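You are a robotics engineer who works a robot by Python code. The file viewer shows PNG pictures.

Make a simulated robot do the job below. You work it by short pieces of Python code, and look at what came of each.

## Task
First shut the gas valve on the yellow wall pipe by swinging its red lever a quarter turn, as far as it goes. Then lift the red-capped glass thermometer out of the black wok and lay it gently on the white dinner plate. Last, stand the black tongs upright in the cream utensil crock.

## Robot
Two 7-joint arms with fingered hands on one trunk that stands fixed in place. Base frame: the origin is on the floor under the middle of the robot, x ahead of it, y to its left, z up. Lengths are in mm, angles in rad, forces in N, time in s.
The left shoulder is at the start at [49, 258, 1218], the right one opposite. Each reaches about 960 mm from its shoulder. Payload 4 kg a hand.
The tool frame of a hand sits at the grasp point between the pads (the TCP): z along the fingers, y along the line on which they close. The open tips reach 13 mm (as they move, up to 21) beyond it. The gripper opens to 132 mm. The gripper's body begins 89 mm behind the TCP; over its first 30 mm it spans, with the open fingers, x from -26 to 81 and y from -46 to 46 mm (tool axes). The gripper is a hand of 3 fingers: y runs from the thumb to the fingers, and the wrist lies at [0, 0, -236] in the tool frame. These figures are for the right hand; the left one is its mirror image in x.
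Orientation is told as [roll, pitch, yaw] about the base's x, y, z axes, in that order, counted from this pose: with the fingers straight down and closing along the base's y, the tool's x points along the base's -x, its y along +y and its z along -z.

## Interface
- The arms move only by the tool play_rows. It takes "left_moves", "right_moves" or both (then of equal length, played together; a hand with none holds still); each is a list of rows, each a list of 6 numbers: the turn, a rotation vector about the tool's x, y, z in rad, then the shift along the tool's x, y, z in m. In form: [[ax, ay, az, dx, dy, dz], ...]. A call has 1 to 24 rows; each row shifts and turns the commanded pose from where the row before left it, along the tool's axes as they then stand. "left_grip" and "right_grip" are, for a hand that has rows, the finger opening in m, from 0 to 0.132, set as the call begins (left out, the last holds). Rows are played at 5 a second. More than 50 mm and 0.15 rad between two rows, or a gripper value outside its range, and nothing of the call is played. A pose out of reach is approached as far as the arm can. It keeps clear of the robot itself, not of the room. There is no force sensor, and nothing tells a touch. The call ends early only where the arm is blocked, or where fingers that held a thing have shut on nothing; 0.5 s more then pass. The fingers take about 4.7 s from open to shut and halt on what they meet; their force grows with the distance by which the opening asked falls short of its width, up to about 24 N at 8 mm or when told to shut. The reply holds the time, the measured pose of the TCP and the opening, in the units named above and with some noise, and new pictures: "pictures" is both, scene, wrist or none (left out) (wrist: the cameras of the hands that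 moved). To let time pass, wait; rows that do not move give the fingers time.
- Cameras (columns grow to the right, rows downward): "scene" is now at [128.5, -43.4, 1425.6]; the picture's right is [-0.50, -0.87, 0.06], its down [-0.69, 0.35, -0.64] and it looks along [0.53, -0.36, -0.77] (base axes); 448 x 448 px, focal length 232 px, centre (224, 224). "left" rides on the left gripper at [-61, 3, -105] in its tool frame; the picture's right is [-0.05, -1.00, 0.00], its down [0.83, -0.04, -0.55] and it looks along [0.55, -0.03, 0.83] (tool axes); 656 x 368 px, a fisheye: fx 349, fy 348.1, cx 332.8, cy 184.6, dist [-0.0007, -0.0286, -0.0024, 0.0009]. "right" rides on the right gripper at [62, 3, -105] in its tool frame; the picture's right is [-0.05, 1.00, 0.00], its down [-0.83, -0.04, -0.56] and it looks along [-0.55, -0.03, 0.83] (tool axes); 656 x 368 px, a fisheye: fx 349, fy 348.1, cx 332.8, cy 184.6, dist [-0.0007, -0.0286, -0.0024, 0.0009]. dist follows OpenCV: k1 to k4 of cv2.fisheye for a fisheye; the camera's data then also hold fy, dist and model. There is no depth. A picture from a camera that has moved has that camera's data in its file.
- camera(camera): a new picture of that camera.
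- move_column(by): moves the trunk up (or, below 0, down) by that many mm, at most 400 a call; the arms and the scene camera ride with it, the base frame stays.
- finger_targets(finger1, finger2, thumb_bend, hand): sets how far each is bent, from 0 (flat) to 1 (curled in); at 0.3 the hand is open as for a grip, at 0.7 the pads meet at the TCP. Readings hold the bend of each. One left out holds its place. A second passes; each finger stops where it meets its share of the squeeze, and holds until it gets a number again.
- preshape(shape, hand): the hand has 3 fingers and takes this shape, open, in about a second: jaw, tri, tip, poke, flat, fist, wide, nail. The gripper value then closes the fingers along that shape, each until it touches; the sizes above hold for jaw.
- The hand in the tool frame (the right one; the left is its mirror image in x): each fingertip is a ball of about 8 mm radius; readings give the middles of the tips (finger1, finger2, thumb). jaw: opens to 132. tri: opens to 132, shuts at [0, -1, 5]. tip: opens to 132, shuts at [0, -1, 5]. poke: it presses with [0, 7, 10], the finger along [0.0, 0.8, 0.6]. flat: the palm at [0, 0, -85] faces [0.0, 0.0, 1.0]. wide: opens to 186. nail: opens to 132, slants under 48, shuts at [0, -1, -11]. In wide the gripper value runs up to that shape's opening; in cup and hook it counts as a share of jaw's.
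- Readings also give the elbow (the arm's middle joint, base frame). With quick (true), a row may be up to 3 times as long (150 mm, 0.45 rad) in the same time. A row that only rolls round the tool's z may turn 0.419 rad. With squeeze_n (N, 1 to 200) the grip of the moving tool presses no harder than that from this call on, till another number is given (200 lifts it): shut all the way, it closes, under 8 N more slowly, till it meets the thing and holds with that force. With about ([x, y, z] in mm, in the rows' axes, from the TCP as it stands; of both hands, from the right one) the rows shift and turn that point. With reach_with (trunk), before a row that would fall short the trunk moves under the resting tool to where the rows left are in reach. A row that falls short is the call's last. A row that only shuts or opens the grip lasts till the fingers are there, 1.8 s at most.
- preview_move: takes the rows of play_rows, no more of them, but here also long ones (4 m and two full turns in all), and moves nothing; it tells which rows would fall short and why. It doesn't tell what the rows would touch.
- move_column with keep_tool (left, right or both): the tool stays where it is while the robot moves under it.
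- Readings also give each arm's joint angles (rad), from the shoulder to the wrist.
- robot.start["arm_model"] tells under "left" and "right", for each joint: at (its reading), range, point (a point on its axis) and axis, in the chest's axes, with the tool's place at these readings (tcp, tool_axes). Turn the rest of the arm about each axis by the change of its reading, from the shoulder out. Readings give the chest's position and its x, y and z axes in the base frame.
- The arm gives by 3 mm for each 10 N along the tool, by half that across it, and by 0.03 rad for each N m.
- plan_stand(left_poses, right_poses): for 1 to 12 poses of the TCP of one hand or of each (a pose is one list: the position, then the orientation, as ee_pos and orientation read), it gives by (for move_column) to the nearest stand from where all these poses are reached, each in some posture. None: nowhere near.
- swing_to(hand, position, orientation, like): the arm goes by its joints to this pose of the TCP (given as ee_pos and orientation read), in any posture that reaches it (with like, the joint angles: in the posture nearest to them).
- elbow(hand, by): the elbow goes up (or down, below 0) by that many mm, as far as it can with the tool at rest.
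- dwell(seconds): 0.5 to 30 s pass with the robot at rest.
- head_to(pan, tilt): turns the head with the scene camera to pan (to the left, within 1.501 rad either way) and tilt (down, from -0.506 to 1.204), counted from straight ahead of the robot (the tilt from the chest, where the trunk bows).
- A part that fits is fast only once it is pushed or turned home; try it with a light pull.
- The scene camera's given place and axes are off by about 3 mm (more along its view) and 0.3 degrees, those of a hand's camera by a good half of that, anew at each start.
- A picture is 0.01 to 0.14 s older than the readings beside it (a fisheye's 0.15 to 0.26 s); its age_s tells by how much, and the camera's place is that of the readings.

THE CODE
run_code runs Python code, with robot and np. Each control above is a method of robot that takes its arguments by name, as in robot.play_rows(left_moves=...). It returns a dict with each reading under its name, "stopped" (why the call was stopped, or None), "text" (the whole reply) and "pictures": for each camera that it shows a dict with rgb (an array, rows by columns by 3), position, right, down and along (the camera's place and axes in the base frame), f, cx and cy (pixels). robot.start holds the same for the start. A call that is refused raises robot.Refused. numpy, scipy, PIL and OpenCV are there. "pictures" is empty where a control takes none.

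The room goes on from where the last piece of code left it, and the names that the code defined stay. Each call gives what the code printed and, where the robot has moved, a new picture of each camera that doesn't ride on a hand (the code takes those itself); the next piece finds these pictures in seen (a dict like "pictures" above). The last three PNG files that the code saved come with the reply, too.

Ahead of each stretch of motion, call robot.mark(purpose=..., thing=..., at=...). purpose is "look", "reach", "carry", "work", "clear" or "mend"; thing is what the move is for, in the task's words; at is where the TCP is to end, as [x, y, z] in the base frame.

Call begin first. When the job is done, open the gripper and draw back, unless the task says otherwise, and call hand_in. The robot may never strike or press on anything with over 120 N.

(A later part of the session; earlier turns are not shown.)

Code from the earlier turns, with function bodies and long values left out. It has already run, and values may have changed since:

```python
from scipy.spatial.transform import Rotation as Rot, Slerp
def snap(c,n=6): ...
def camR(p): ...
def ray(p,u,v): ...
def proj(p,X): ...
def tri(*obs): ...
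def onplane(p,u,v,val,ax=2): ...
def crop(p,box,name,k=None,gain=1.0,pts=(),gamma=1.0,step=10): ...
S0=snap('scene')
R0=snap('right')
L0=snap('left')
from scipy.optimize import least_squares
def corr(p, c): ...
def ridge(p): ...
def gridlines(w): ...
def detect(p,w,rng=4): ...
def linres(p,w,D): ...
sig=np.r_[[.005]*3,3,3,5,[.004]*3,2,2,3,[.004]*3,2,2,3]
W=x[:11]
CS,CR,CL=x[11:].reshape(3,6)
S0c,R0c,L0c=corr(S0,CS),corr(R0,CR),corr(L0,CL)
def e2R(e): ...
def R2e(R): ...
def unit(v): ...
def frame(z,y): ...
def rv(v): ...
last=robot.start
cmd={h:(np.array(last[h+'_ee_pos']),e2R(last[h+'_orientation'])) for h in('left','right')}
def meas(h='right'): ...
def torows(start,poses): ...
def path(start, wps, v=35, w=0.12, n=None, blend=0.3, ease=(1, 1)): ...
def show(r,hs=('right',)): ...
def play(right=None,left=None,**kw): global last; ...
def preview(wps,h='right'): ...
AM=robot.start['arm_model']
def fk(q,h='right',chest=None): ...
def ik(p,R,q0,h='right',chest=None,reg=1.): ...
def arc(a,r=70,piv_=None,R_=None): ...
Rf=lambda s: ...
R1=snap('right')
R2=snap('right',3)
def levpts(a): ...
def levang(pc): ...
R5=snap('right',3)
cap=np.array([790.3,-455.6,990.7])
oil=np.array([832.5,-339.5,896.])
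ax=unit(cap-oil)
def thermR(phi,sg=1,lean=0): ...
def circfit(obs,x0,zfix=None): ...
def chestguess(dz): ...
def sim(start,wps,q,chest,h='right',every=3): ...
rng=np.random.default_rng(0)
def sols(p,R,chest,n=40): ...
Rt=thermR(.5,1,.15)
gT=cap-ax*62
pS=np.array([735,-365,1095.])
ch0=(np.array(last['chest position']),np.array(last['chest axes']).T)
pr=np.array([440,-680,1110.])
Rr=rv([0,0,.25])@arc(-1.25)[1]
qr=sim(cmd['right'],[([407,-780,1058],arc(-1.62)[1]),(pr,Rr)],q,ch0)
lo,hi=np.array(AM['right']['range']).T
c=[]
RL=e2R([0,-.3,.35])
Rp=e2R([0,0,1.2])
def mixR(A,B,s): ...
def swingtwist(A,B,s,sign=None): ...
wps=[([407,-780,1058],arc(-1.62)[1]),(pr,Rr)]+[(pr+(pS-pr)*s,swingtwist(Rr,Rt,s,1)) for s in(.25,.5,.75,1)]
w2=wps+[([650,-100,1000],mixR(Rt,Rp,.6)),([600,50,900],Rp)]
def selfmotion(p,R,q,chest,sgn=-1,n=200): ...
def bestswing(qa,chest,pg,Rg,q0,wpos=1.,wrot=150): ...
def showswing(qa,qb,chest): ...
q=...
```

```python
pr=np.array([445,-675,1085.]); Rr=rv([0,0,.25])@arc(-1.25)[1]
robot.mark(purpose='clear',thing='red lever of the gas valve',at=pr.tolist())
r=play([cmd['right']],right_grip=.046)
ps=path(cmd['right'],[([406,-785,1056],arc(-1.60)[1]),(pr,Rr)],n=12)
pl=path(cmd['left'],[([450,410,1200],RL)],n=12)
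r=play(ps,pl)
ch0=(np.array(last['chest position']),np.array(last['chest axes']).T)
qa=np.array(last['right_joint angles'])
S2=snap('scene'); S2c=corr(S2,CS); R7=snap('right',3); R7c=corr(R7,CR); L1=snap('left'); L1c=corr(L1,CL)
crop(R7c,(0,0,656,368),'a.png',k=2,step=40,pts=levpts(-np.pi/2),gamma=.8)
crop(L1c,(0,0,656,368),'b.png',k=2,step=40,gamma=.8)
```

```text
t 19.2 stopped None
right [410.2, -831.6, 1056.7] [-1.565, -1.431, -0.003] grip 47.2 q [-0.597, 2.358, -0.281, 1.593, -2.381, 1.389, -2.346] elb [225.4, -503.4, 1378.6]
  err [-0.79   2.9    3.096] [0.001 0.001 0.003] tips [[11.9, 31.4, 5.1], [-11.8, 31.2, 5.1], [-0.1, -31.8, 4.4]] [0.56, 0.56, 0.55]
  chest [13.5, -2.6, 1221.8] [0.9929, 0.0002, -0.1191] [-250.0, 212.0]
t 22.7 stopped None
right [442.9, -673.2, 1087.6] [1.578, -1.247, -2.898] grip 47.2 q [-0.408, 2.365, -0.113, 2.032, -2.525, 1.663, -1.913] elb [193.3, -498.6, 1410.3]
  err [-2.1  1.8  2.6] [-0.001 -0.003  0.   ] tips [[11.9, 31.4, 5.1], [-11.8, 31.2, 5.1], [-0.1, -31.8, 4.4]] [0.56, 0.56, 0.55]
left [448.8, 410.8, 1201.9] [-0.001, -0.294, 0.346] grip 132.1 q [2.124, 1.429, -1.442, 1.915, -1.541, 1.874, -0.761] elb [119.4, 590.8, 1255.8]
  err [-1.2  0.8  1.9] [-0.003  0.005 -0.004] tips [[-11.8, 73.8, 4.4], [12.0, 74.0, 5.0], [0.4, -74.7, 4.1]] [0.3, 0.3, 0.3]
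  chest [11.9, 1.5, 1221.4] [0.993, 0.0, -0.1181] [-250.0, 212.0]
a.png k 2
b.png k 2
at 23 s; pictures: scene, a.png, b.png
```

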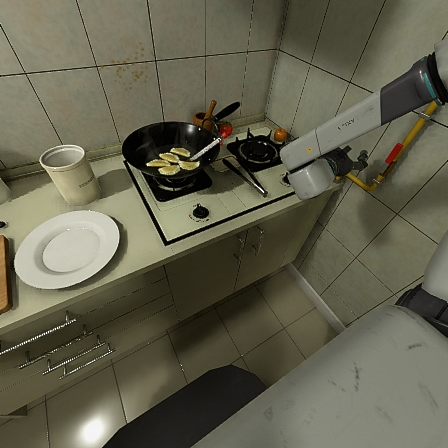

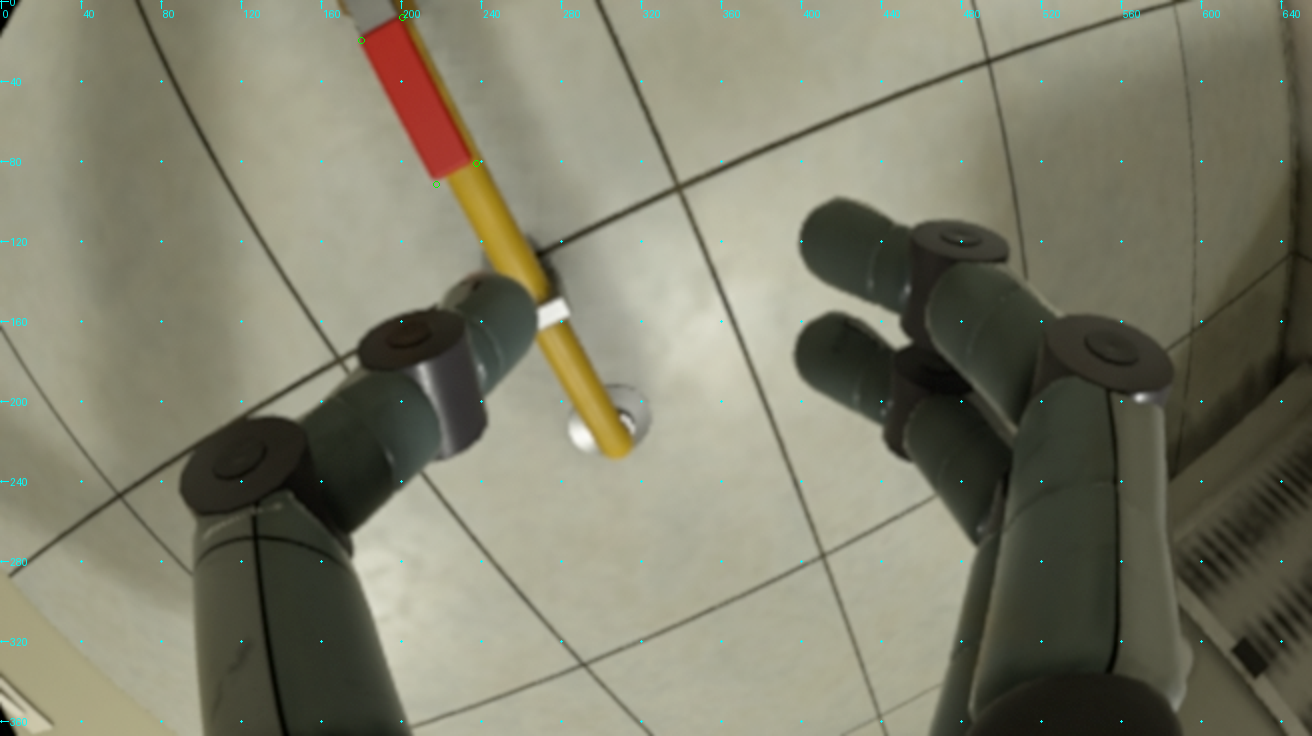

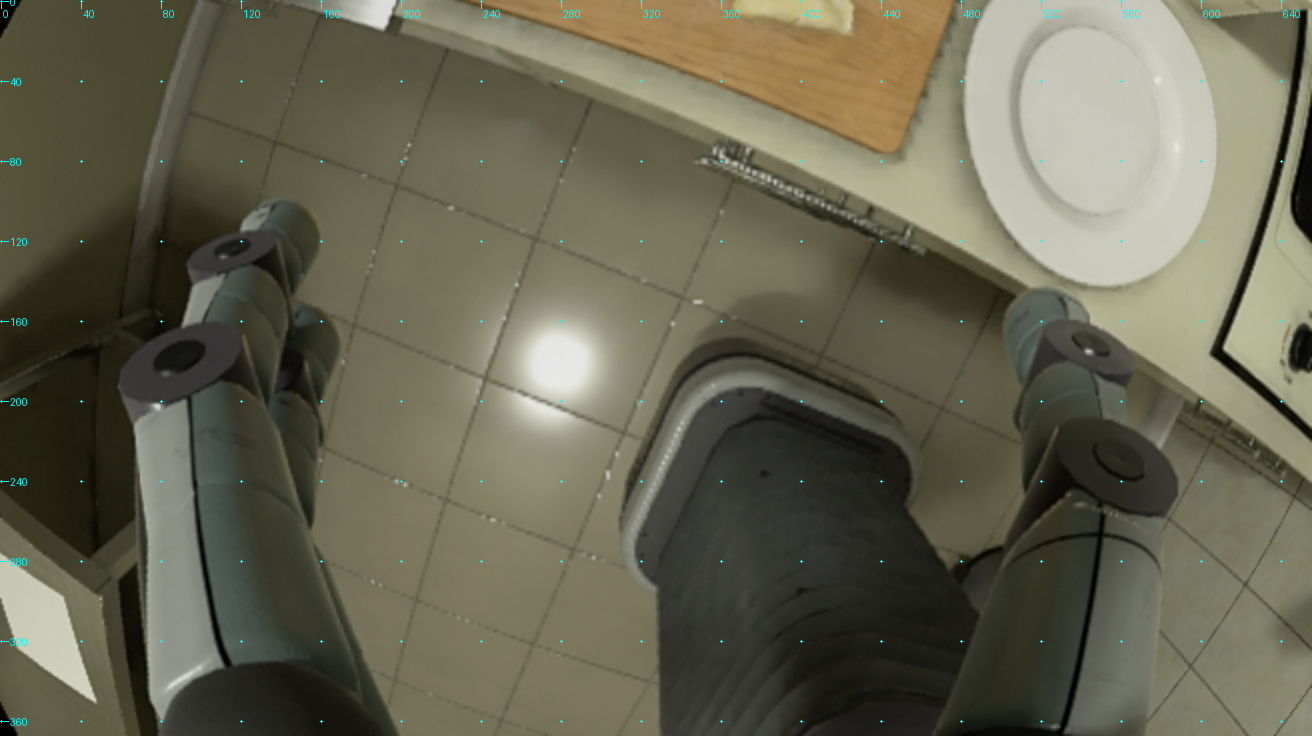

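```python
for u,v in[(640,183),(655,195)]: print('hood back',onplane(R7c,u,v,1100,0),onplane(R7c,u,v,-899,1))
for z in(1480,1520,1560): print(z,onplane(R7c,587,300,z),onplane(R7c,650,365,z),onplane(R7c,585,237,z),onplane(R7c,640,183,z))
print('plate',circfit([(S0c,*a) for a in[(12.3,263),(20,280.5),(50,288.7),(80,281),(100,268),(118.3,235),(108,215.5),(85,209.7),(50,218.5),(25,237.5)]]+[(L1c,a[0]/2-.5,a[1]/2-.5) for a in[(988,2),(965,100),(985,195),(1040,265),(1110,287),(1180,248),(1216,140),(1198,45),(1172,3)]],[620,50,840,130]))
print('well',circfit([(S0c,*a) for a in[(41.3,255),(60,272),(80,266.5),(98.7,242),(80,227.7),(60,231)]]+[(L1c,a[0]/2-.5,a[1]/2-.5) for a in[(1020,110),(1045,190),(1098,214),(1145,185),(1160,125),(1135,52),(1085,27),(1037,52)]],[620,50,822,130]))
print('hob corner',tri((S0c,497/3-.5,735/3-.5),(L1c,1211/2-.5,354/2-.5)))
qb,cst=bestswing(qa,ch0,np.array([725,-375,1110.]),Rt,np.array([1.4,.6,-.8,1.2,-2.6,1.8,.3]),wpos=2,wrot=300); print(qb); showswing(qa,qb,ch0)
```

```text
hood back [1100.    -892.916 1597.688] [1112.197 -899.    1608.123]
hood back [1100.    -837.666 1600.213] [1247.771 -899.    1727.2  ]
1480 [ 692.005 -723.041 1480.   ] [ 703.828 -568.372 1480.   ] [ 771.335 -814.317 1480.   ] [ 962.438 -824.3   1480.   ]
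1520 [ 714.548 -737.296 1520.   ] [ 727.43 -568.78 1520.  ] [ 800.98  -836.744 1520.   ] [1009.192 -847.621 1520.   ]
1560 [ 737.091 -751.552 1560.   ] [ 751.031 -569.188 1560.   ] [ 830.626 -859.171 1560.   ] [1055.947 -870.943 1560.   ]
plate (array([668.414, 118.834, 845.649, 136.062]), array([ 1.3,  1.8,  0.9, -0.1, -1.5, -2.5, -0.9, -2.2, -4.1, -4.1, -0.9, -1.7,  0.9,  2. ,  1.6, -1.6, -1.8,  5.8,  7.2]))
well (array([664.819, 121.705, 831.398,  77.112]), array([-3.1,  1.3,  1.1, -0.8, -2.2,  4. , -1.9,  3.1,  0.5, -2.2, -1.9,  3.9,  0.4, -2.3]))
hob corner (array([ 555.152, -124.322,  823.205]), [[-0.0, 0.1], [0.2, -0.1]])
[ 1.218  0.736 -0.554  1.537 -2.662  1.807  0.246]
     [ 440. -669. 1090.] [ 0.25 -0.97  0.  ] [ 0.31  0.08 -0.95] [ 195. -495. 1411.] [ 382. -440. 1089.]
     [ 409. -721. 1093.] [ 0.06 -0.99 -0.12] [ 0.82  0.12 -0.55] [ 119. -552. 1370.] [ 394. -487. 1121.]
     [ 403. -737. 1059.] [-0.03 -0.95 -0.32] [ 1.   -0.03  0.01] [  77. -585. 1296.] [ 409. -513. 1134.]
     [ 442. -710. 1016.] [ 0.   -0.85 -0.53] [ 0.83 -0.29  0.47] [  82. -594. 1211.] [ 442. -509. 1141.]
     [ 522. -640.  997.] [ 0.12 -0.71 -0.69] [ 0.48 -0.57  0.67] [ 131. -576. 1141.] [ 492. -472. 1161.]
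     [ 619. -531. 1029.] [ 0.31 -0.55 -0.78] [ 0.11 -0.79  0.6 ] [ 210. -534. 1109.] [ 547. -400. 1213.]
     [ 699. -391. 1118.] [ 0.5  -0.39 -0.77] [-0.16 -0.92  0.37] [ 295. -470. 1124.] [ 580. -298. 1300.]
at 23 s; pictures: none, as the robot has not moved
```

```python
def bestswing2(qa,chest,pg,Rg,q0,wpos=1.,wrot=150):
    pa=fk(qa,'right',chest)[0]
    def f(q):
        pb,Rb,_=fk(q,'right',chest); d=unit(pb-pa)
        X=np.array([fk(qa+(q-qa)*s,'right',chest)[0] for s in(.25,.5,.62,.75)])
        return np.r_[.5*np.cross(X-pa,d).ravel(),15*np.maximum(0,pa[2]-35-X[:,2]),wpos*(pb-pg),wrot*Rot.from_matrix(Rb@Rg.T).as_rotvec()]
    l=lo+.22; h=hi-.2; h[1]=1.25
    s=least_squares(f,np.clip(q0,l+.01,h-.01),bounds=(l,h)); return s.x,s.cost
qb,cst=bestswing2(qa,ch0,np.array([705,-385,1100.]),Rt,np.array([1.,.6,-.2,1.6,-2.6,1.8,.1]),wpos=2.5,wrot=250); print(qb); showswing(qa,qb,ch0)
pb,Rb,_=fk(qb,'right',ch0)
def fakecam(p,R):
    c=dict(R0); c['position']=p+R@[62,3,-105]; c['right']=R@[-.052,.9986,0]; c['down']=R@[-.83,-.044,-.555]; c['along']=R@[-.555,-.028,.831]; return c
print(proj(fakecam(pb,Rb),[cap,gT,oil]))
```

```text
[ 0.992  0.532  0.119  1.522 -2.642  1.807 -0.184]
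     [ 440. -669. 1090.] [ 0.25 -0.97  0.  ] [ 0.31  0.08 -0.95] [ 195. -495. 1411.] [ 382. -440. 1089.]
     [ 436. -700. 1094.] [ 0.11 -0.98 -0.16] [ 0.81  0.18 -0.56] [ 123. -555. 1360.] [ 410. -468. 1132.]
     [ 446. -710. 1080.] [ 0.06 -0.92 -0.39] [1.   0.06 0.02] [  83. -589. 1278.] [ 431. -492. 1171.]
     [ 482. -692. 1060.] [ 0.12 -0.78 -0.61] [ 0.84 -0.24  0.48] [  87. -592. 1183.] [ 453. -506. 1204.]
     [ 544. -640. 1052.] [ 0.27 -0.57 -0.77] [ 0.5  -0.6   0.62] [ 133. -564. 1103.] [ 480. -505. 1235.]
     [ 622. -552. 1076.] [ 0.45 -0.3  -0.84] [ 0.19 -0.89  0.42] [ 209. -509. 1057.] [ 515. -480. 1274.]
     [ 694. -429. 1144.] [ 0.61 -0.   -0.79] [ 0.04 -1.    0.03] [ 292. -430. 1056.] [ 550. -428. 1331.]
[[354.593  23.163]
 [361.336  65.738]
 [367.862 110.393]]
at 23 s; pictures: none, as the robot has not moved
```

```python
robot.mark(purpose='reach',thing='red-capped glass thermometer',at=gT.tolist())
pb2=pb+[0,0,-5]
r=robot.swing_to(hand='right',position=pb2.tolist(),orientation=R2e(Rb).tolist(),like=qb.tolist()); last=r; cmd['right']=(pb2,Rb)
show(r); print(r['text'][:300])
R8=snap('right'); R8c=corr(R8,CR); S3=snap('scene'); S3c=corr(S3,CS)
crop(R8c,(0,0,656,368),'a.png',k=2,step=40,pts=[cap,gT,oil],gamma=.7)
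crop(R8c,(300,0,440,140),'b.png',pts=[cap,gT,oil],gamma=.6)
```

```text
t 26.9 stopped None
right [693.6, -428.9, 1138.9] [-0.653, 0.037, 1.615] grip 47.2 q [1.285, 1.056, -0.681, 1.466, -2.007, 1.428, 0.164] elb [227.8, -541.8, 1169.9]
  err [-0.342 -0.23   0.081] [-0.003  0.002  0.002] tips [[11.9, 31.4, 5.1], [-11.8, 31.2, 5.1], [-0.1, -31.8, 4.4]] [0.56, 0.56, 0.56]
  chest [13.4, 0.1, 1222.4] [0.9928, 0.0, -0.1198] [-250.0, 212.0]
clock: 26.9
left_ee_pos: [448.3, 409.3, 1202.4]
left_orientation: [-0.001, -0.294, 0.346]
left_grip_width: 132.1
left_shape: jaw
left_bend: [0.3, 0.3, 0.3]
left_fingertips: [[-11.8, 73.8, 4.4], [12.0, 74.0, 5.0], [0.4, -74.7, 4.1]]
left_joint angles: [2.19, 1.429, -1.506, 1.915, -1.532, 1.873, -0.76
a.png k 2
b.png k 7
at 27 s; pictures: scene, a.png, b.png
```

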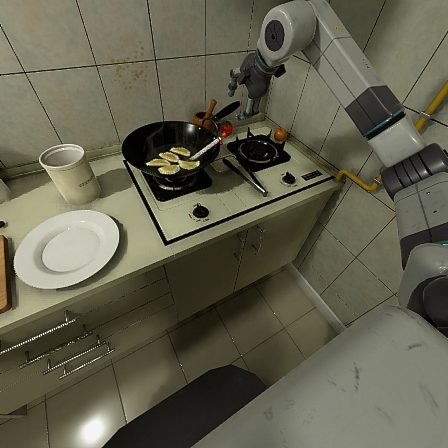

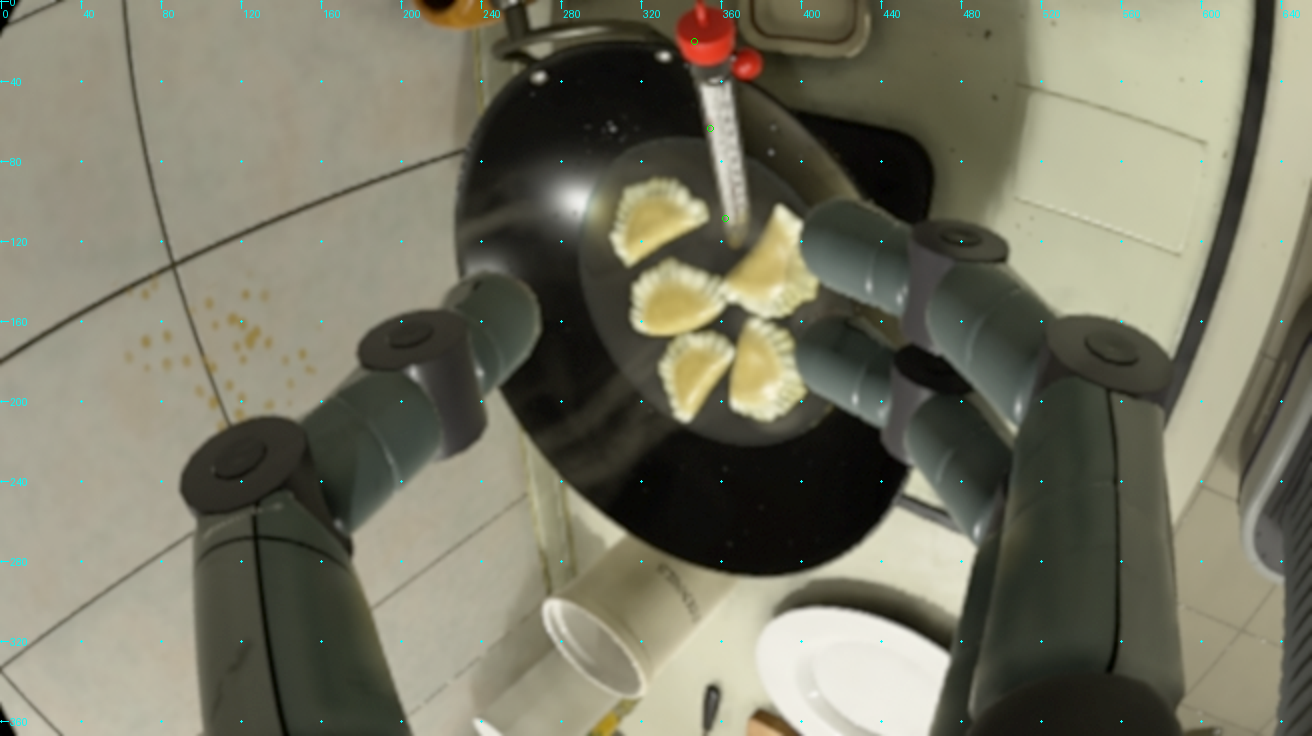

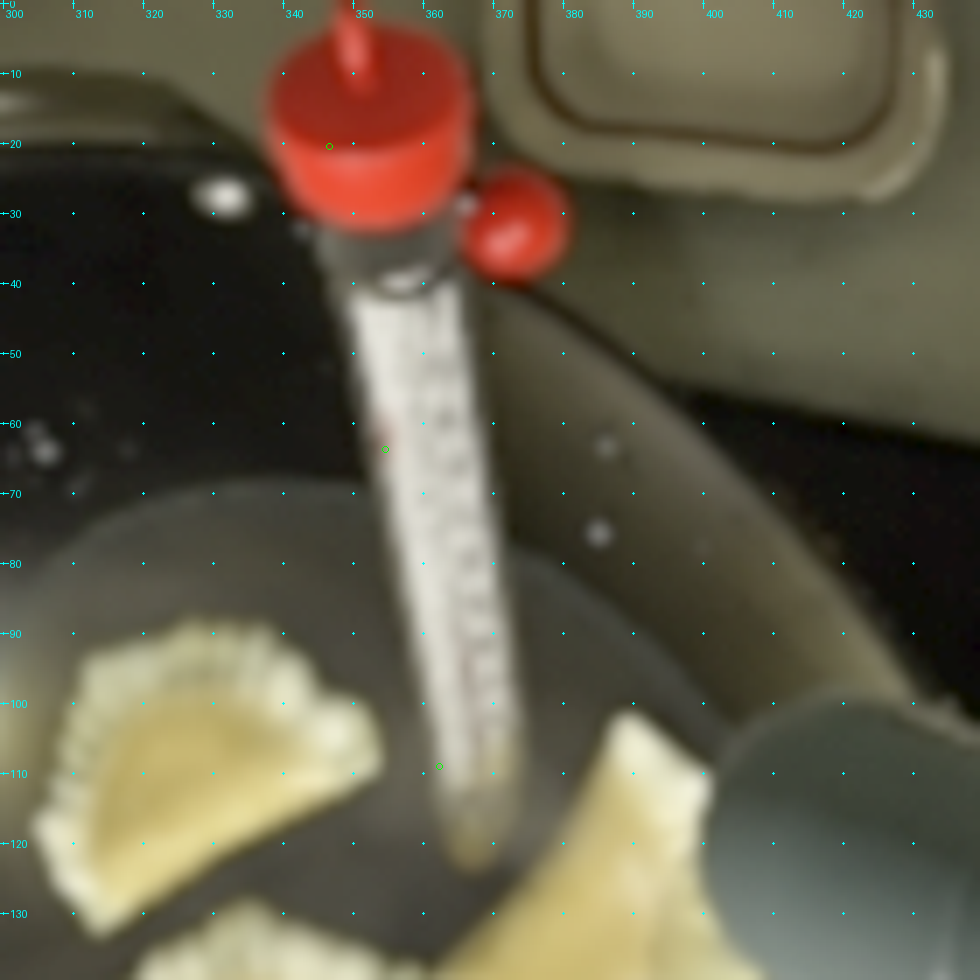

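```python
cap,e=tri((S0c,223.5,134),(R0c,354.5,334),(R8c,352.5,18)); print('cap',cap,e)
bead,e=tri((S0c,220,142.6),(R0c,362,320),(R8c,373,31.7)); print('bead',bead,e)
top,e=tri((S0c,217,139.2),(R0c,365,326.8),(R8c,357.5,40)); print('top',top,e)
oil,e=tri((S0c,190,158.2),(R0c,410,301.5),(R8c,368,108)); print('oil',oil,e)
bulb,e=tri((R0c,419,300),(R8c,367,121)); print('bulb',bulb,e)
print('rivets',tri((S0c,198.7,128),(R0c,370,352),(R8c,269,38)),tri((S0c,213,138),(R0c,362.3,330.2),(R8c,331.5,27.7)))
ax=unit(cap-bulb); print(ax,np.linalg.norm(cap-bulb)); d=bead-cap; print(d@ax,d-ax*(d@ax))
h2=lambda p,L:[(p,a[0]/2-.5,a[1]/2-.5) for a in L]
print('wok',circfit([(S0c,*a) for a in[(121,148),(125,159),(219,146),(210,133),(195,124.3),(170,120.7),(150,124),(131,132.3)]]+[(R0c,*a) for a in[(358.5,340),(366,356.5),(470,356),(440,364)]]+h2(R8c,[(600,42),(500,85),(457,200),(515,410),(600,515),(760,576),(860,535),(908,465),(855,190),(800,118)]),[830,-280,950,160]))
print('oil',circfit([(S0c,*a) for a in[(143,160),(155,148),(175,143.5),(195,150),(201.5,159)]]+[(R0c,*a) for a in[(388,315),(420,333),(470,316),(487,290)]]+h2(R8c,[(685,137),(610,165),(580,250),(615,365),(690,430),(765,446),(830,425)]),[830,-280,900,110]))
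crk=[(S0c,*a) for a in[(37.7,159),(43,166.3),(55,168),(70,164.3),(80,157.5),(83.3,151),(78,145.3),(66,143.6),(50,147.8)]]+h2(R8c,[(542,612),(555,597),(600,618),(635,660),(644,688),(628,697),(585,675),(552,640)])
print('crock',circfit(crk,[910,57,975,63]))
```

```text
cap [ 787.315 -456.032  991.235] [[0.6, 0.4], [-0.3, -0.3], [-3.2, 2.2]]
bead [ 785.185 -441.862  962.759] [[0.5, 0.2], [-0.4, -0.5], [-2.7, 2.2]]
top [ 795.404 -435.319  971.656] [[0.7, 0.4], [0.5, -0.4], [-3.2, 1.0]]
oil [ 828.041 -340.256  897.198] [[0.7, 0.7], [-0.0, -0.2], [-3.1, 1.5]]
bulb [ 826.442 -323.475  895.645] [[-0.9, -0.5], [-0.8, 1.6]]
rivets (array([ 923.667, -422.796,  954.902]), [[0.2, 0.1], [-0.1, -0.6], [-1.7, 1.0]]) (array([ 836.024, -440.083,  953.782]), [[0.4, 0.4], [-0.2, -0.1], [-1.9, 1.4]])
[-0.233 -0.789  0.569] 168.0468328840579
-26.879636618250835 [ -8.388  -7.033 -13.187]
wok (array([ 850.344, -279.786,  959.576,  169.06 ]), array([ 0.3, -1.9, -1. , -6.5,  0.5,  4.8,  1.1,  2.6, -1.2,  5.6,  2.6, -4.3, -0.6,  1.5, -3.4, -6.8,  3.2,  1.1, -1.1,  0.7,  0.3,  2.4]))
oil (array([ 847.874, -278.139,  898.46 ,  107.171]), array([ 2.3,  0.3,  3.8, -2.8, -1.8, -0.4,  4. , -2.2,  0.2,  0.6, -0.3, -3.2, -0.7, -2.8, -2. ,  5. ]))
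crock (array([898.669,  54.789, 980.611,  62.735]), array([ 0.1,  0.1, -0.4, -3.6, -4.9, -1.1,  1.7,  3.3, -0.1, -3.8, -2.5,  5.3,  3. ,  2.2,  0.1, -0.4,  1.2]))
at 27 s; pictures: none, as the robot has not moved
```

```python
imgs=[(S0,0),(S2,0),(S3,0),(R0,1),(R1,1),(R2,1),(R5,1),(R7,1),(R8,1),(L0,2),(L1,2)]
def camrays(p,D):
    q=dict(p); q['right'],q['down'],q['along']=np.eye(3)
    return np.array([d[0] for d in D],int),np.array([ray(q,u,v)[1] for _,u,v in D]).reshape(-1,3)
def linres2(p,L,li,dc):
    o=p['position']; n=np.cross(L[li,0]-o,L[li,1]-o); n/=np.linalg.norm(n,axis=1)[:,None]
    return p['f']*np.sum((dc@camR(p).T)*n,1)
sn=np.array([.002]*3+[1.]*3)
x=np.r_[W,CS,CR,CL,np.zeros(6*len(imgs))]
def camof(x,i):
    p,k=imgs[i]; return corr(p,x[11+6*k:17+6*k]+x[29+6*i:35+6*i])
for it in range(2):
    D=[camrays(imgs[i][0],detect(camof(x,i),x[:11],4 if it==0 else 1.5)) for i in range(len(imgs))]
    print([len(d[0]) for d in D])
    def res(x):
        L=gridlines(x[:11])
        return np.concatenate([linres2(camof(x,i),L,*D[i])/.4 for i in range(len(imgs))]+[x[11:29]/sig,x[29:]/np.tile(sn,len(imgs))])
    sol=least_squares(res,x,loss='soft_l1',x_scale=np.r_[[1]*10,.001,sig,np.tile(sn,len(imgs))],max_nfev=30); x=sol.x
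print(x[:11]); print(x[11:].reshape(-1,6)*[1000,1000,1000,1,1,1]); print(np.median(abs(sol.fun))*.4)
W=x[:11]; CS,CR,CL=x[11:29].reshape(3,6)
S0c,S2c,S3c,R0c,R1c,R2c,R5c,R7c,R8c,L0c,L1c=[camof(x,i) for i in range(len(imgs))]
cap,e=tri((S0c,223.5,134),(R0c,354.5,334),(R8c,352.5,18)); print('cap',cap,e)
bead,e=tri((S0c,220,142.6),(R0c,362,320),(R8c,373,31.7)); print('bead',bead,e)
oil,e=tri((S0c,190,158.2),(R0c,410,301.5),(R8c,367,108)); print('oil',oil,e)
p,R=meas(); print('cam in tool',R.T@(R8['position']-p),(R.T@camR(R8)).T)
ax=unit(cap-oil); gT=cap-ax*62; Rt=thermR(.45,1,.1); print(ax,gT,Rt)
preview([(gT-100*Rt[:,2],Rt),(gT,Rt)])
print(robot.plan_stand(right_poses=[[*gT,*R2e(Rt)],[660,100,845,0,0,1.3],[630,-530,840,0,-.35,.1],[870,50,1200,*R2e(e2R([0,-1.3,.4])@rv([0,0,np.pi]))]])['text'])
```

```text
[293, 304, 258, 124, 88, 61, 45, 87, 71, 288, 265]
[283, 296, 247, 121, 86, 55, 44, 88, 71, 286, 265]
[ 258.133  -25.596  302.517 -899.472  288.354  199.663  842.995  299.562 1100.646 -338.144   -0.001]
[[-1.037  6.641  1.748  0.669 -0.318  4.708]
 [-1.446 -3.311  2.12   1.46   1.65   1.287]
 [ 0.705 -2.441 -0.324  2.749  2.883  2.414]
 [-0.071  0.208  0.223  0.165 -0.07   0.193]
 [-0.091  0.154  0.035 -0.001 -0.009  0.006]
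 [-0.001  0.282  0.007 -0.089  0.043 -0.058]
 [-0.628  1.02   0.448  0.103  0.129 -0.217]
 [-0.619  0.679 -0.836  0.294  0.826 -1.016]
 [ 0.206 -1.849 -0.702  0.048 -0.738  0.627]
 [ 1.031  1.16   1.549 -1.573  0.501  0.268]
 [ 0.037 -0.608 -0.384  1.203  0.086 -0.289]
 [-0.312 -1.608  0.649 -0.063 -0.419  0.648]
 [ 0.05   0.173 -0.084  0.107 -0.233  0.07 ]
 [ 0.124 -0.739  0.004  0.312  0.828  0.141]]
0.06906088485591254
cap [ 788.757 -457.48   989.679] [[0.3, 0.2], [0.0, -0.0], [-1.3, 0.7]]
bead [ 786.753 -443.268  961.089] [[0.2, 0.1], [-0.1, -0.2], [-1.0, 0.8]]
oil [ 830.776 -341.525  895.302] [[0.3, 0.4], [0.2, 0.3], [-1.0, 0.3]]
cam in tool [  62.05     3.73  -104.532] [[-0.052  0.999 -0.   ]
 [-0.83  -0.044 -0.556]
 [-0.555 -0.029  0.831]]
[-0.271 -0.747  0.608] [ 805.532 -411.188  952.001] [[-0.247 -0.937  0.248]
 [-0.809  0.058 -0.585]
 [ 0.533 -0.345 -0.772]]
every row is in reach
right fingertips at the last pose, as now bent (base frame): [[775.0, -422.0, 944.0], [781.0, -403.0, 931.0], [836.0, -415.0, 960.0]]
by: -200.0
at 27 s; pictures: scene
```

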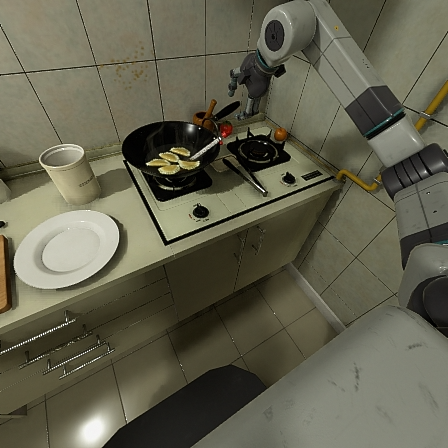

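```python
robot.mark(purpose='reach',thing='red-capped glass thermometer',at=gT.tolist())
r=robot.move_column(by=-200,keep_tool='right'); last=r; show(r,('right','left')); print(r['text'][-500:])
S4=snap('scene'); S4c=corr(S4,CS); R9=snap('right'); R9c=corr(R9,CR)
crop(S4c,(0,0,448,448),'a.png',k=3,step=40,pts=[cap,gT,oil],gamma=.8)
```

```text
t 30.5 stopped None
right [692.9, -429.6, 1141.2] [-0.654, 0.039, 1.616] grip 47.2 q [2.059, 0.935, -0.543, 1.381, -2.047, 1.981, 0.105] elb [357.3, -520.8, 1017.7]
  err [-1.042 -0.93   2.381] [-0.005  0.001  0.003] tips [[11.9, 31.4, 5.1], [-11.8, 31.2, 5.1], [-0.1, -31.8, 4.4]] [0.56, 0.56, 0.56]
left [473.5, 409.5, 963.0] [0.03, -0.225, 0.342] grip 132.1 q [2.133, 1.541, -1.045, 2.058, -1.449, 2.018, -0.717] elb [182.3, 598.9, 995.8]
  err [  23.5   -0.5 -237. ] [ 0.002  0.08  -0.   ] tips [[-11.8, 73.8, 4.4], [12.0, 74.0, 5.0], [0.4, -74.7, 4.1]] [0.3, 0.3, 0.3]
  chest [115.2, -0.1, 992.9] [0.9074, 0.0, -0.4202] [-50.0, 412.0]
616]
right_grip_width: 47.2
right_shape: jaw
right_bend: [0.56, 0.56, 0.56]
right_fingertips: [[11.9, 31.4, 5.1], [-11.8, 31.2, 5.1], [-0.1, -31.8, 4.4]]
right_joint angles: [2.059, 0.935, -0.543, 1.381, -2.047, 1.981, 0.105]
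right_elbow: [357.3, -520.8, 1017.7]
trunk travel left (down, up): [-50.0, 412.0]
chest position: [115.2, -0.1, 992.9]
chest axes: [[0.9074, 0.0, -0.4202], [0.0, 1.0, -0.0001], [0.4202, 0.0001, 0.9074]]
head pan, tilt: [-0.522, 0.773]
the left hand was carried 23.0 mm aside
a.png k 3
at 31 s; pictures: scene, a.png
```

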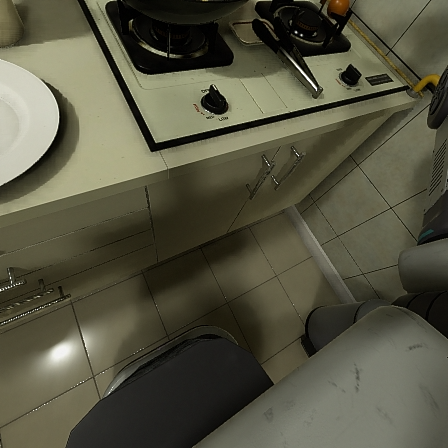

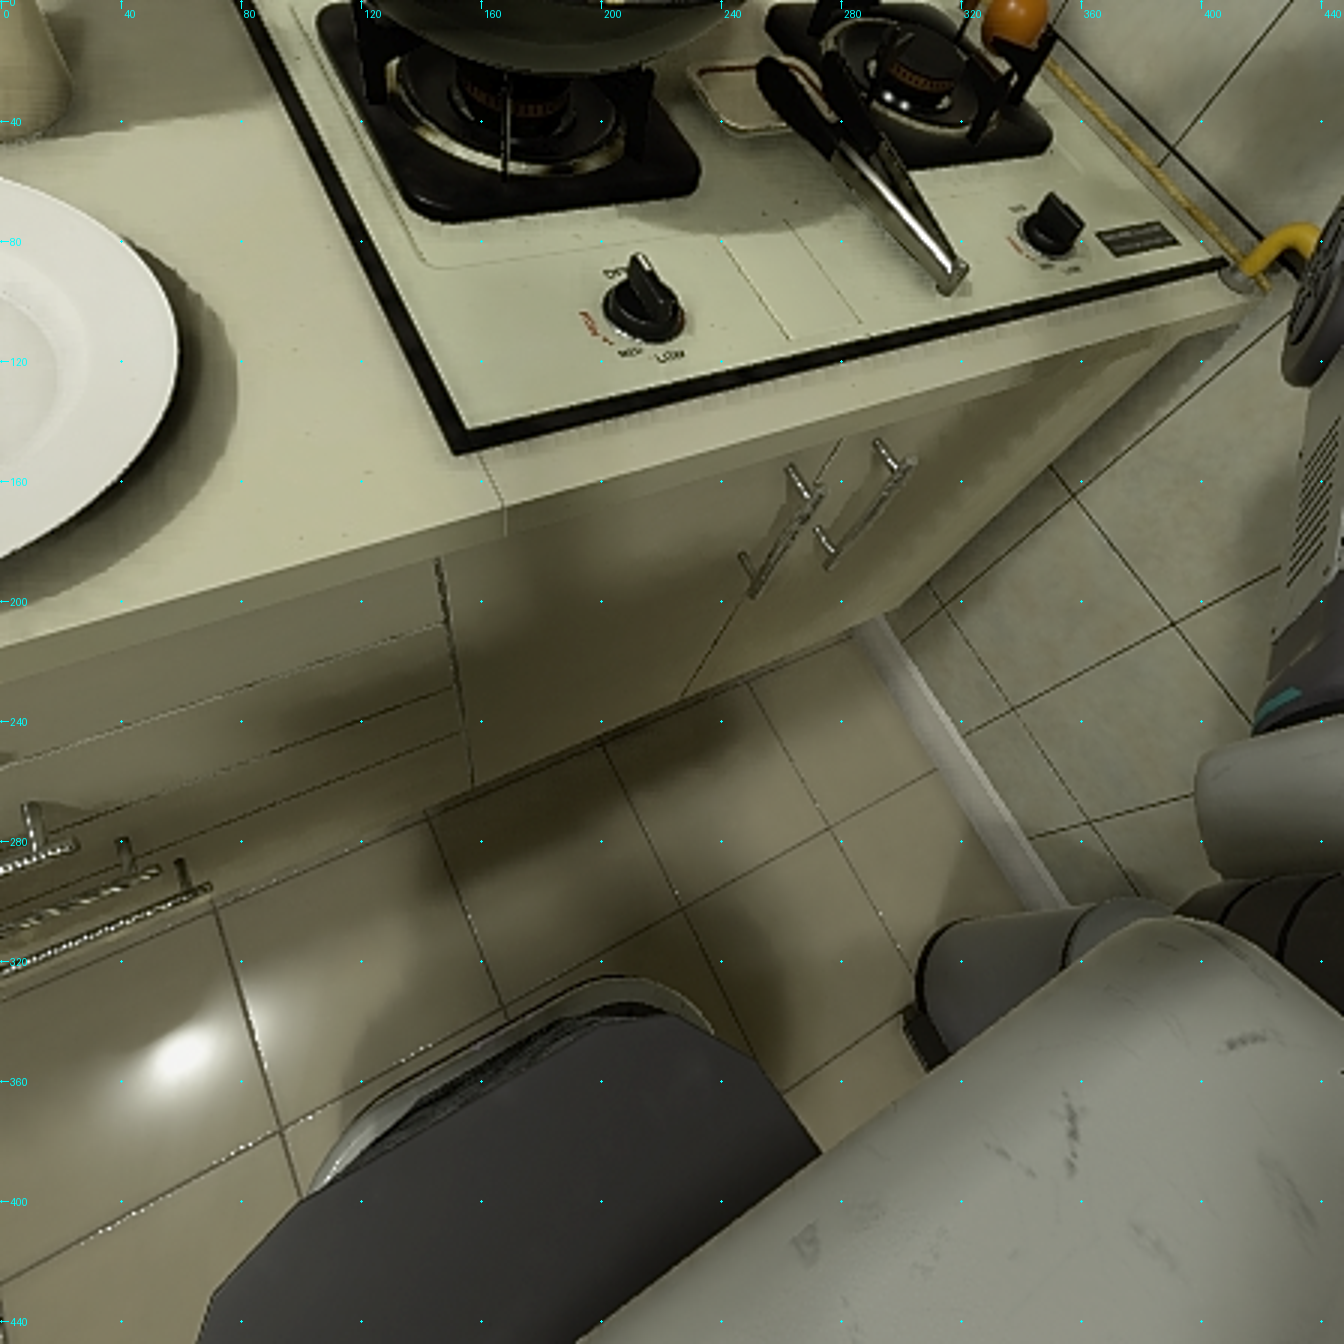

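```python
cmd['left']=meas('left')
robot.mark(purpose='look',thing='thermometer, plate and crock',at=cmd['right'][0].tolist())
r=robot.head_to(pan=-0.15,tilt=0.0); last=r; show(r)
S5=snap('scene'); S5c=corr(S5,CS); print(S5['position'])
crop(S5c,(0,0,448,448),'a.png',k=3,step=40,pts=[cap,gT,oil,bead],gamma=.8)
crop(S5c,(270,170,400,270),'b.png',pts=[cap,gT,oil,bead],gamma=.6)
```

```text
t 32.0 stopped None
right [693.8, -427.7, 1139.0] [-0.652, 0.037, 1.616] grip 47.2 q [2.058, 0.934, -0.543, 1.381, -2.047, 1.981, 0.105] elb [357.3, -520.8, 1017.7]
  err [-0.142  0.97   0.181] [-0.003  0.003  0.003] tips [[11.9, 31.4, 5.1], [-11.8, 31.2, 5.1], [-0.1, -31.8, 4.4]] [0.56, 0.56, 0.56]
  chest [115.6, -0.1, 992.8] [0.9072, 0.0, -0.4207] [-50.0, 412.0]
[ 334.3  -13.4 1206.8]
a.png k 3
b.png k 8
at 32 s; pictures: scene, a.png, b.png
```

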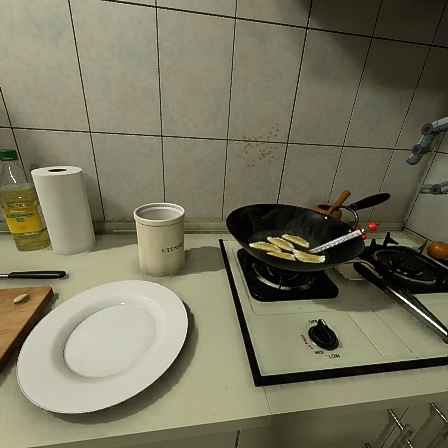

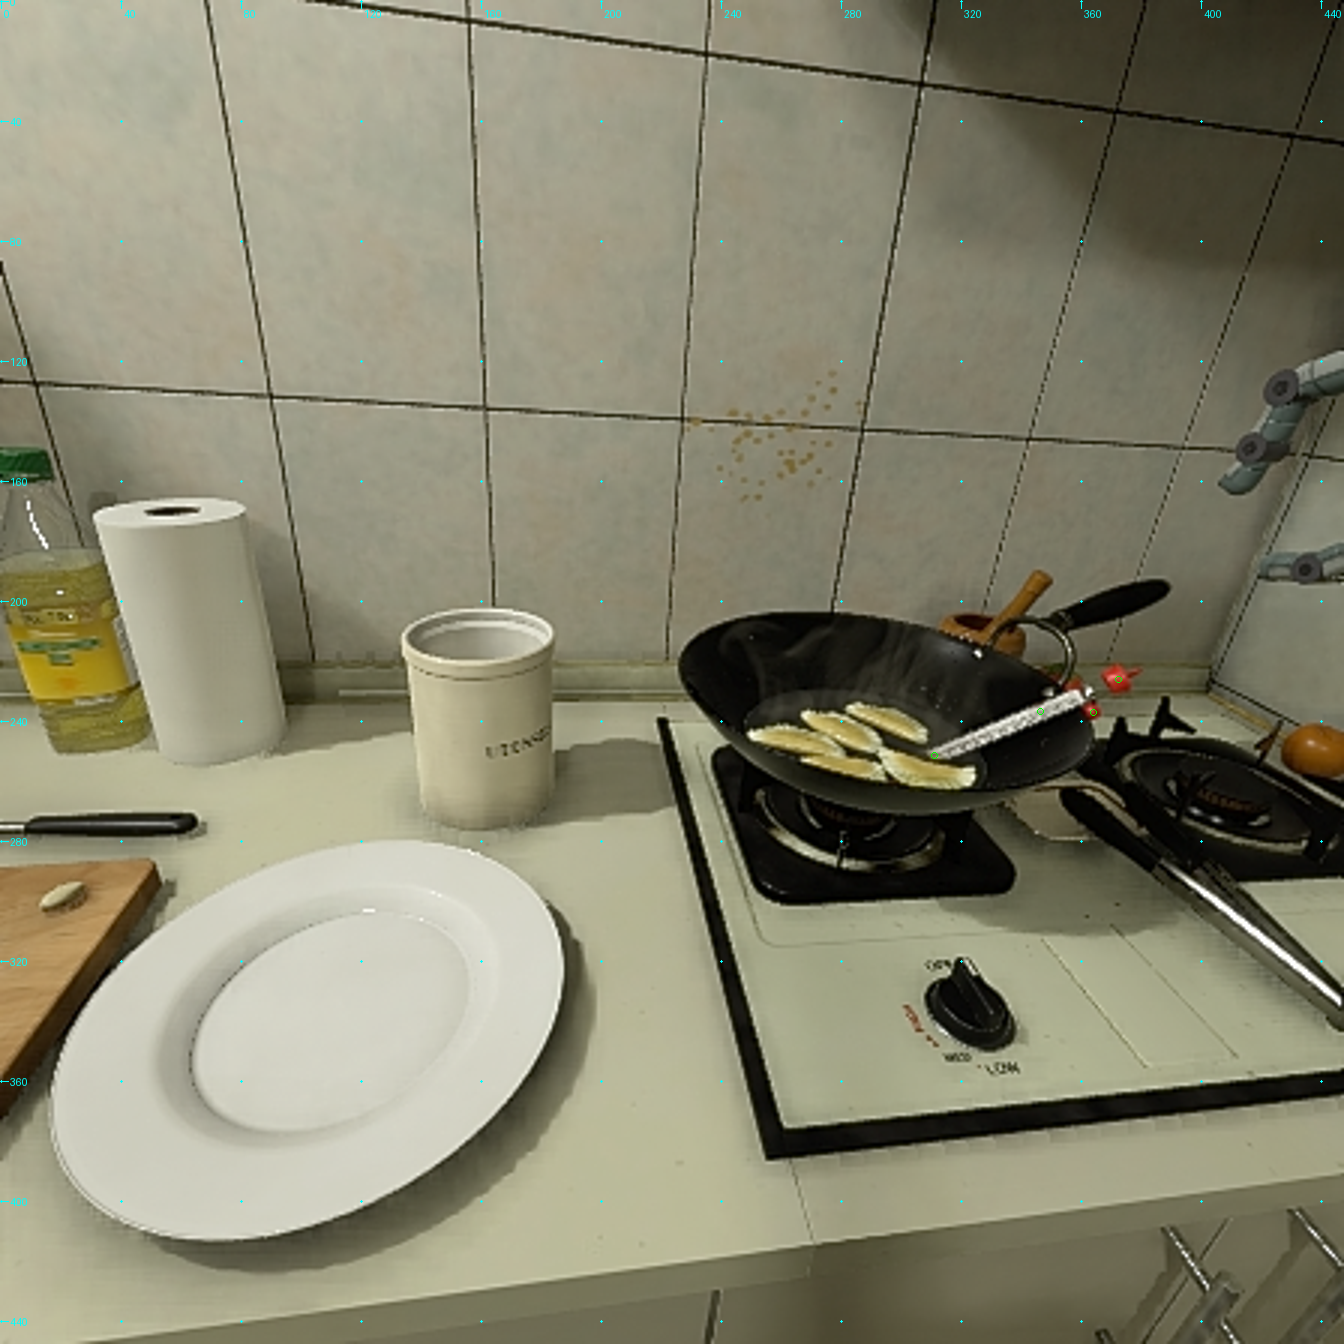

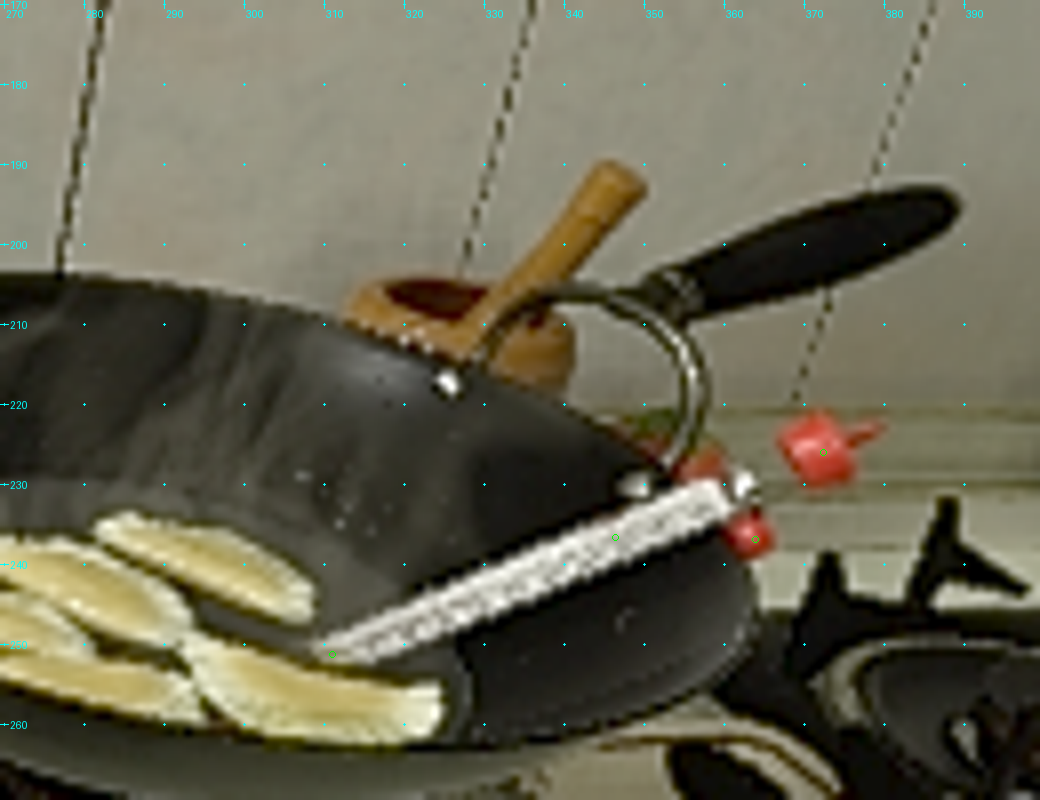

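```python
wc=np.array([850,-279.5,1069.])
for s_ in(62,72):
  for phi in(.1,.2,.3):
    R=thermR(phi,1,.08); g=cap-ax*s_-4.*R[:,2]
    print(s_,phi,[round(201-8-np.linalg.norm(g+R@t-wc),1) for t in([12,24,5],[-12,24,5],[0,-24,4])],(g-236*R[:,2]).round())
    preview([(g-100*R[:,2],R),(g-50*R[:,2],R),(g,R),(g+[-10,-15,60],R)])
ch1=(np.array(last['chest position']),np.array(last['chest axes']).T)
R=thermR(.2,1,.08); g=cap-ax*70-4*R[:,2]
q=sim(cmd['right'],[(g-80*R[:,2],R),(g,R),(g+[-10,-15,60],R)],np.array(last['right_joint angles']),ch1,every=1)
```

```text
62 0.1 [np.float64(3.1), np.float64(10.0), np.float64(11.7)] [ 827. -281. 1153.]
right hand would fall short: row 1 (row 1: joint 6 at its end (1 is at the shoulder); short by 17.0 mm and 0.087 rad; another posture of the arm reaches the last pose; with reach_with the robot looks for a place from which the rows are in reach)
right fingertips at the last pose, as now bent (base frame): [[762.0, -427.0, 1015.0], [769.0, -408.0, 1002.0], [826.0, -435.0, 1015.0]]
62 0.2 [np.float64(0.9), np.float64(7.7), np.float64(14.0)] [ 804. -275. 1150.]
every row is in reach
right fingertips at the last pose, as now bent (base frame): [[762.0, -429.0, 1013.0], [769.0, -410.0, 1000.0], [826.0, -433.0, 1017.0]]
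62 0.3 [np.float64(-1.2), np.float64(5.5), np.float64(16.3)] [ 781. -271. 1145.]
every row is in reach
right fingertips at the last pose, as now bent (base frame): [[763.0, -431.0, 1010.0], [769.0, -412.0, 997.0], [826.0, -431.0, 1020.0]]
72 0.1 [np.float64(5.6), np.float64(11.2), np.float64(13.6)] [ 830. -274. 1147.]
right hand would fall short: row 1, 2 (row 1: joint 4 at its end (1 is at the shoulder); short by 16.0 mm and 0.087 rad; another posture of the arm reaches the last pose; with reach_with the robot looks for a place from which the rows are in reach)
right fingertips at the last pose, as now bent (base frame): [[765.0, -420.0, 1009.0], [772.0, -401.0, 996.0], [829.0, -428.0, 1009.0]]
72 0.2 [np.float64(3.3), np.float64(8.9), np.float64(15.9)] [ 807. -268. 1144.]
every row is in reach
right fingertips at the last pose, as now bent (base frame): [[765.0, -422.0, 1007.0], [772.0, -403.0, 994.0], [829.0, -426.0, 1011.0]]
72 0.3 [np.float64(1.2), np.float64(6.6), np.float64(18.3)] [ 784. -263. 1139.]
every row is in reach
right fingertips at the last pose, as now bent (base frame): [[765.0, -424.0, 1004.0], [772.0, -405.0, 991.0], [829.0, -424.0, 1013.0]]
   [ 709. -419. 1123.] [ 2.13  0.91 -0.71  1.34 -2.07  1.98  0.15] 0.0 [ 368. -512. 1031.] [ 578. -398. 1319.]
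   [ 724. -410. 1107.] [ 2.22  0.88 -0.89  1.29 -2.08  1.98  0.2 ] 0.0 [ 375. -502. 1049.] [ 609. -369. 1309.]
   [ 738. -401. 1091.] [ 2.3   0.83 -1.07  1.22 -2.07  1.98  0.25] 0.0 [ 384. -487. 1067.] [ 641. -340. 1298.]
   [ 753. -392. 1075.] [ 2.37  0.75 -1.24  1.12 -2.06  1.98  0.28] 0.0 [ 396. -466. 1085.] [ 675. -313. 1283.]
   [ 768. -382. 1059.] [ 2.42  0.66 -1.39  1.   -2.05  1.98  0.31] 0.0 [ 410. -438. 1101.] [ 710. -286. 1267.]
   [ 783. -373. 1043.] [ 2.44  0.54 -1.52  0.85 -2.03  1.98  0.31] 0.0 [ 427. -403. 1112.] [ 745. -261. 1248.]
   [ 798. -364. 1027.] [ 2.44  0.4  -1.63  0.65 -2.02  1.98  0.28] 0.0 [ 445. -358. 1115.] [ 782. -238. 1226.]
   [ 807. -366. 1006.] [ 2.4   0.32 -1.66  0.53 -2.05  1.97  0.25] 0.0 [ 456. -333. 1106.] [ 804. -232. 1202.]
   [ 807. -383.  980.] [ 2.37  0.38 -1.66  0.6  -2.05  1.95  0.28] 0.0 [ 455. -352. 1094.] [ 806. -249. 1175.]
   [ 807. -400.  959.] [ 2.35  0.43 -1.67  0.65 -2.04  1.92  0.3 ] 0.0 [ 453. -370. 1084.] [ 806. -266. 1154.]
   [ 803. -410.  979.] [ 2.38  0.44 -1.67  0.64 -2.05  1.93  0.26] 0.0 [ 449. -372. 1093.] [ 802. -276. 1174.]
   [ 798. -418. 1010.] [ 2.42  0.43 -1.67  0.59 -2.06  1.96  0.21] 0.0 [ 445. -368. 1107.] [ 796. -284. 1205.]
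at 32 s; pictures: scene
```

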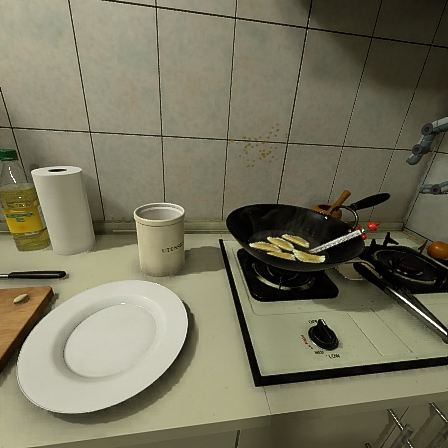

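```python
Rt=thermR(.2,1,.08); gT=cap-ax*72-4*Rt[:,2]
robot.mark(purpose='reach',thing='red-capped glass thermometer',at=gT.tolist())
ps=path(cmd['right'],[(gT-45*Rt[:,2],Rt)],v=28,w=.08)
preview(ps)
r=play(ps,right_grip=.033)
R10=snap('right'); R10c=corr(R10,CR); S6=snap('scene'); S6c=corr(S6,CS)
def tipsw(h='right'):
    p,R=meas(h); return [p+R@t for t in last[h+'_fingertips']]
axp=[cap-ax*s_ for s_ in(0,30,60,72,84,120,155,175)]
crop(R10c,(180,0,480,300),'a.png',k=4,step=20,pts=axp+[bead]+tipsw(),gamma=.6)
crop(S6c,(270,160,400,270),'b.png',pts=axp+tipsw(),gamma=.6)
```

```text
every row is in reach
right fingertips at the last pose, as now bent (base frame): [[775.0, -382.0, 984.0], [782.0, -362.0, 971.0], [839.0, -385.0, 988.0]]
t 35.9 stopped None
right [807.6, -375.5, 985.6] [-0.186, 0.574, 1.242] grip 32.1 q [2.367, 0.368, -1.599, 0.6, -2.105, 1.979, 0.276] elb [453.3, -348.4, 1096.9]
  err [-0.367  0.489 -0.72 ] [ 0.001  0.002 -0.002] tips [[11.6, 24.3, 4.3], [-12.0, 23.8, 5.6], [0.2, -26.3, 3.5]] [0.6, 0.6, 0.6]
  chest [116.0, 0.7, 994.4] [0.907, -0.0004, -0.4212] [-50.0, 412.0]
a.png k 4
b.png k 8
at 36 s; pictures: scene, a.png, b.png
```

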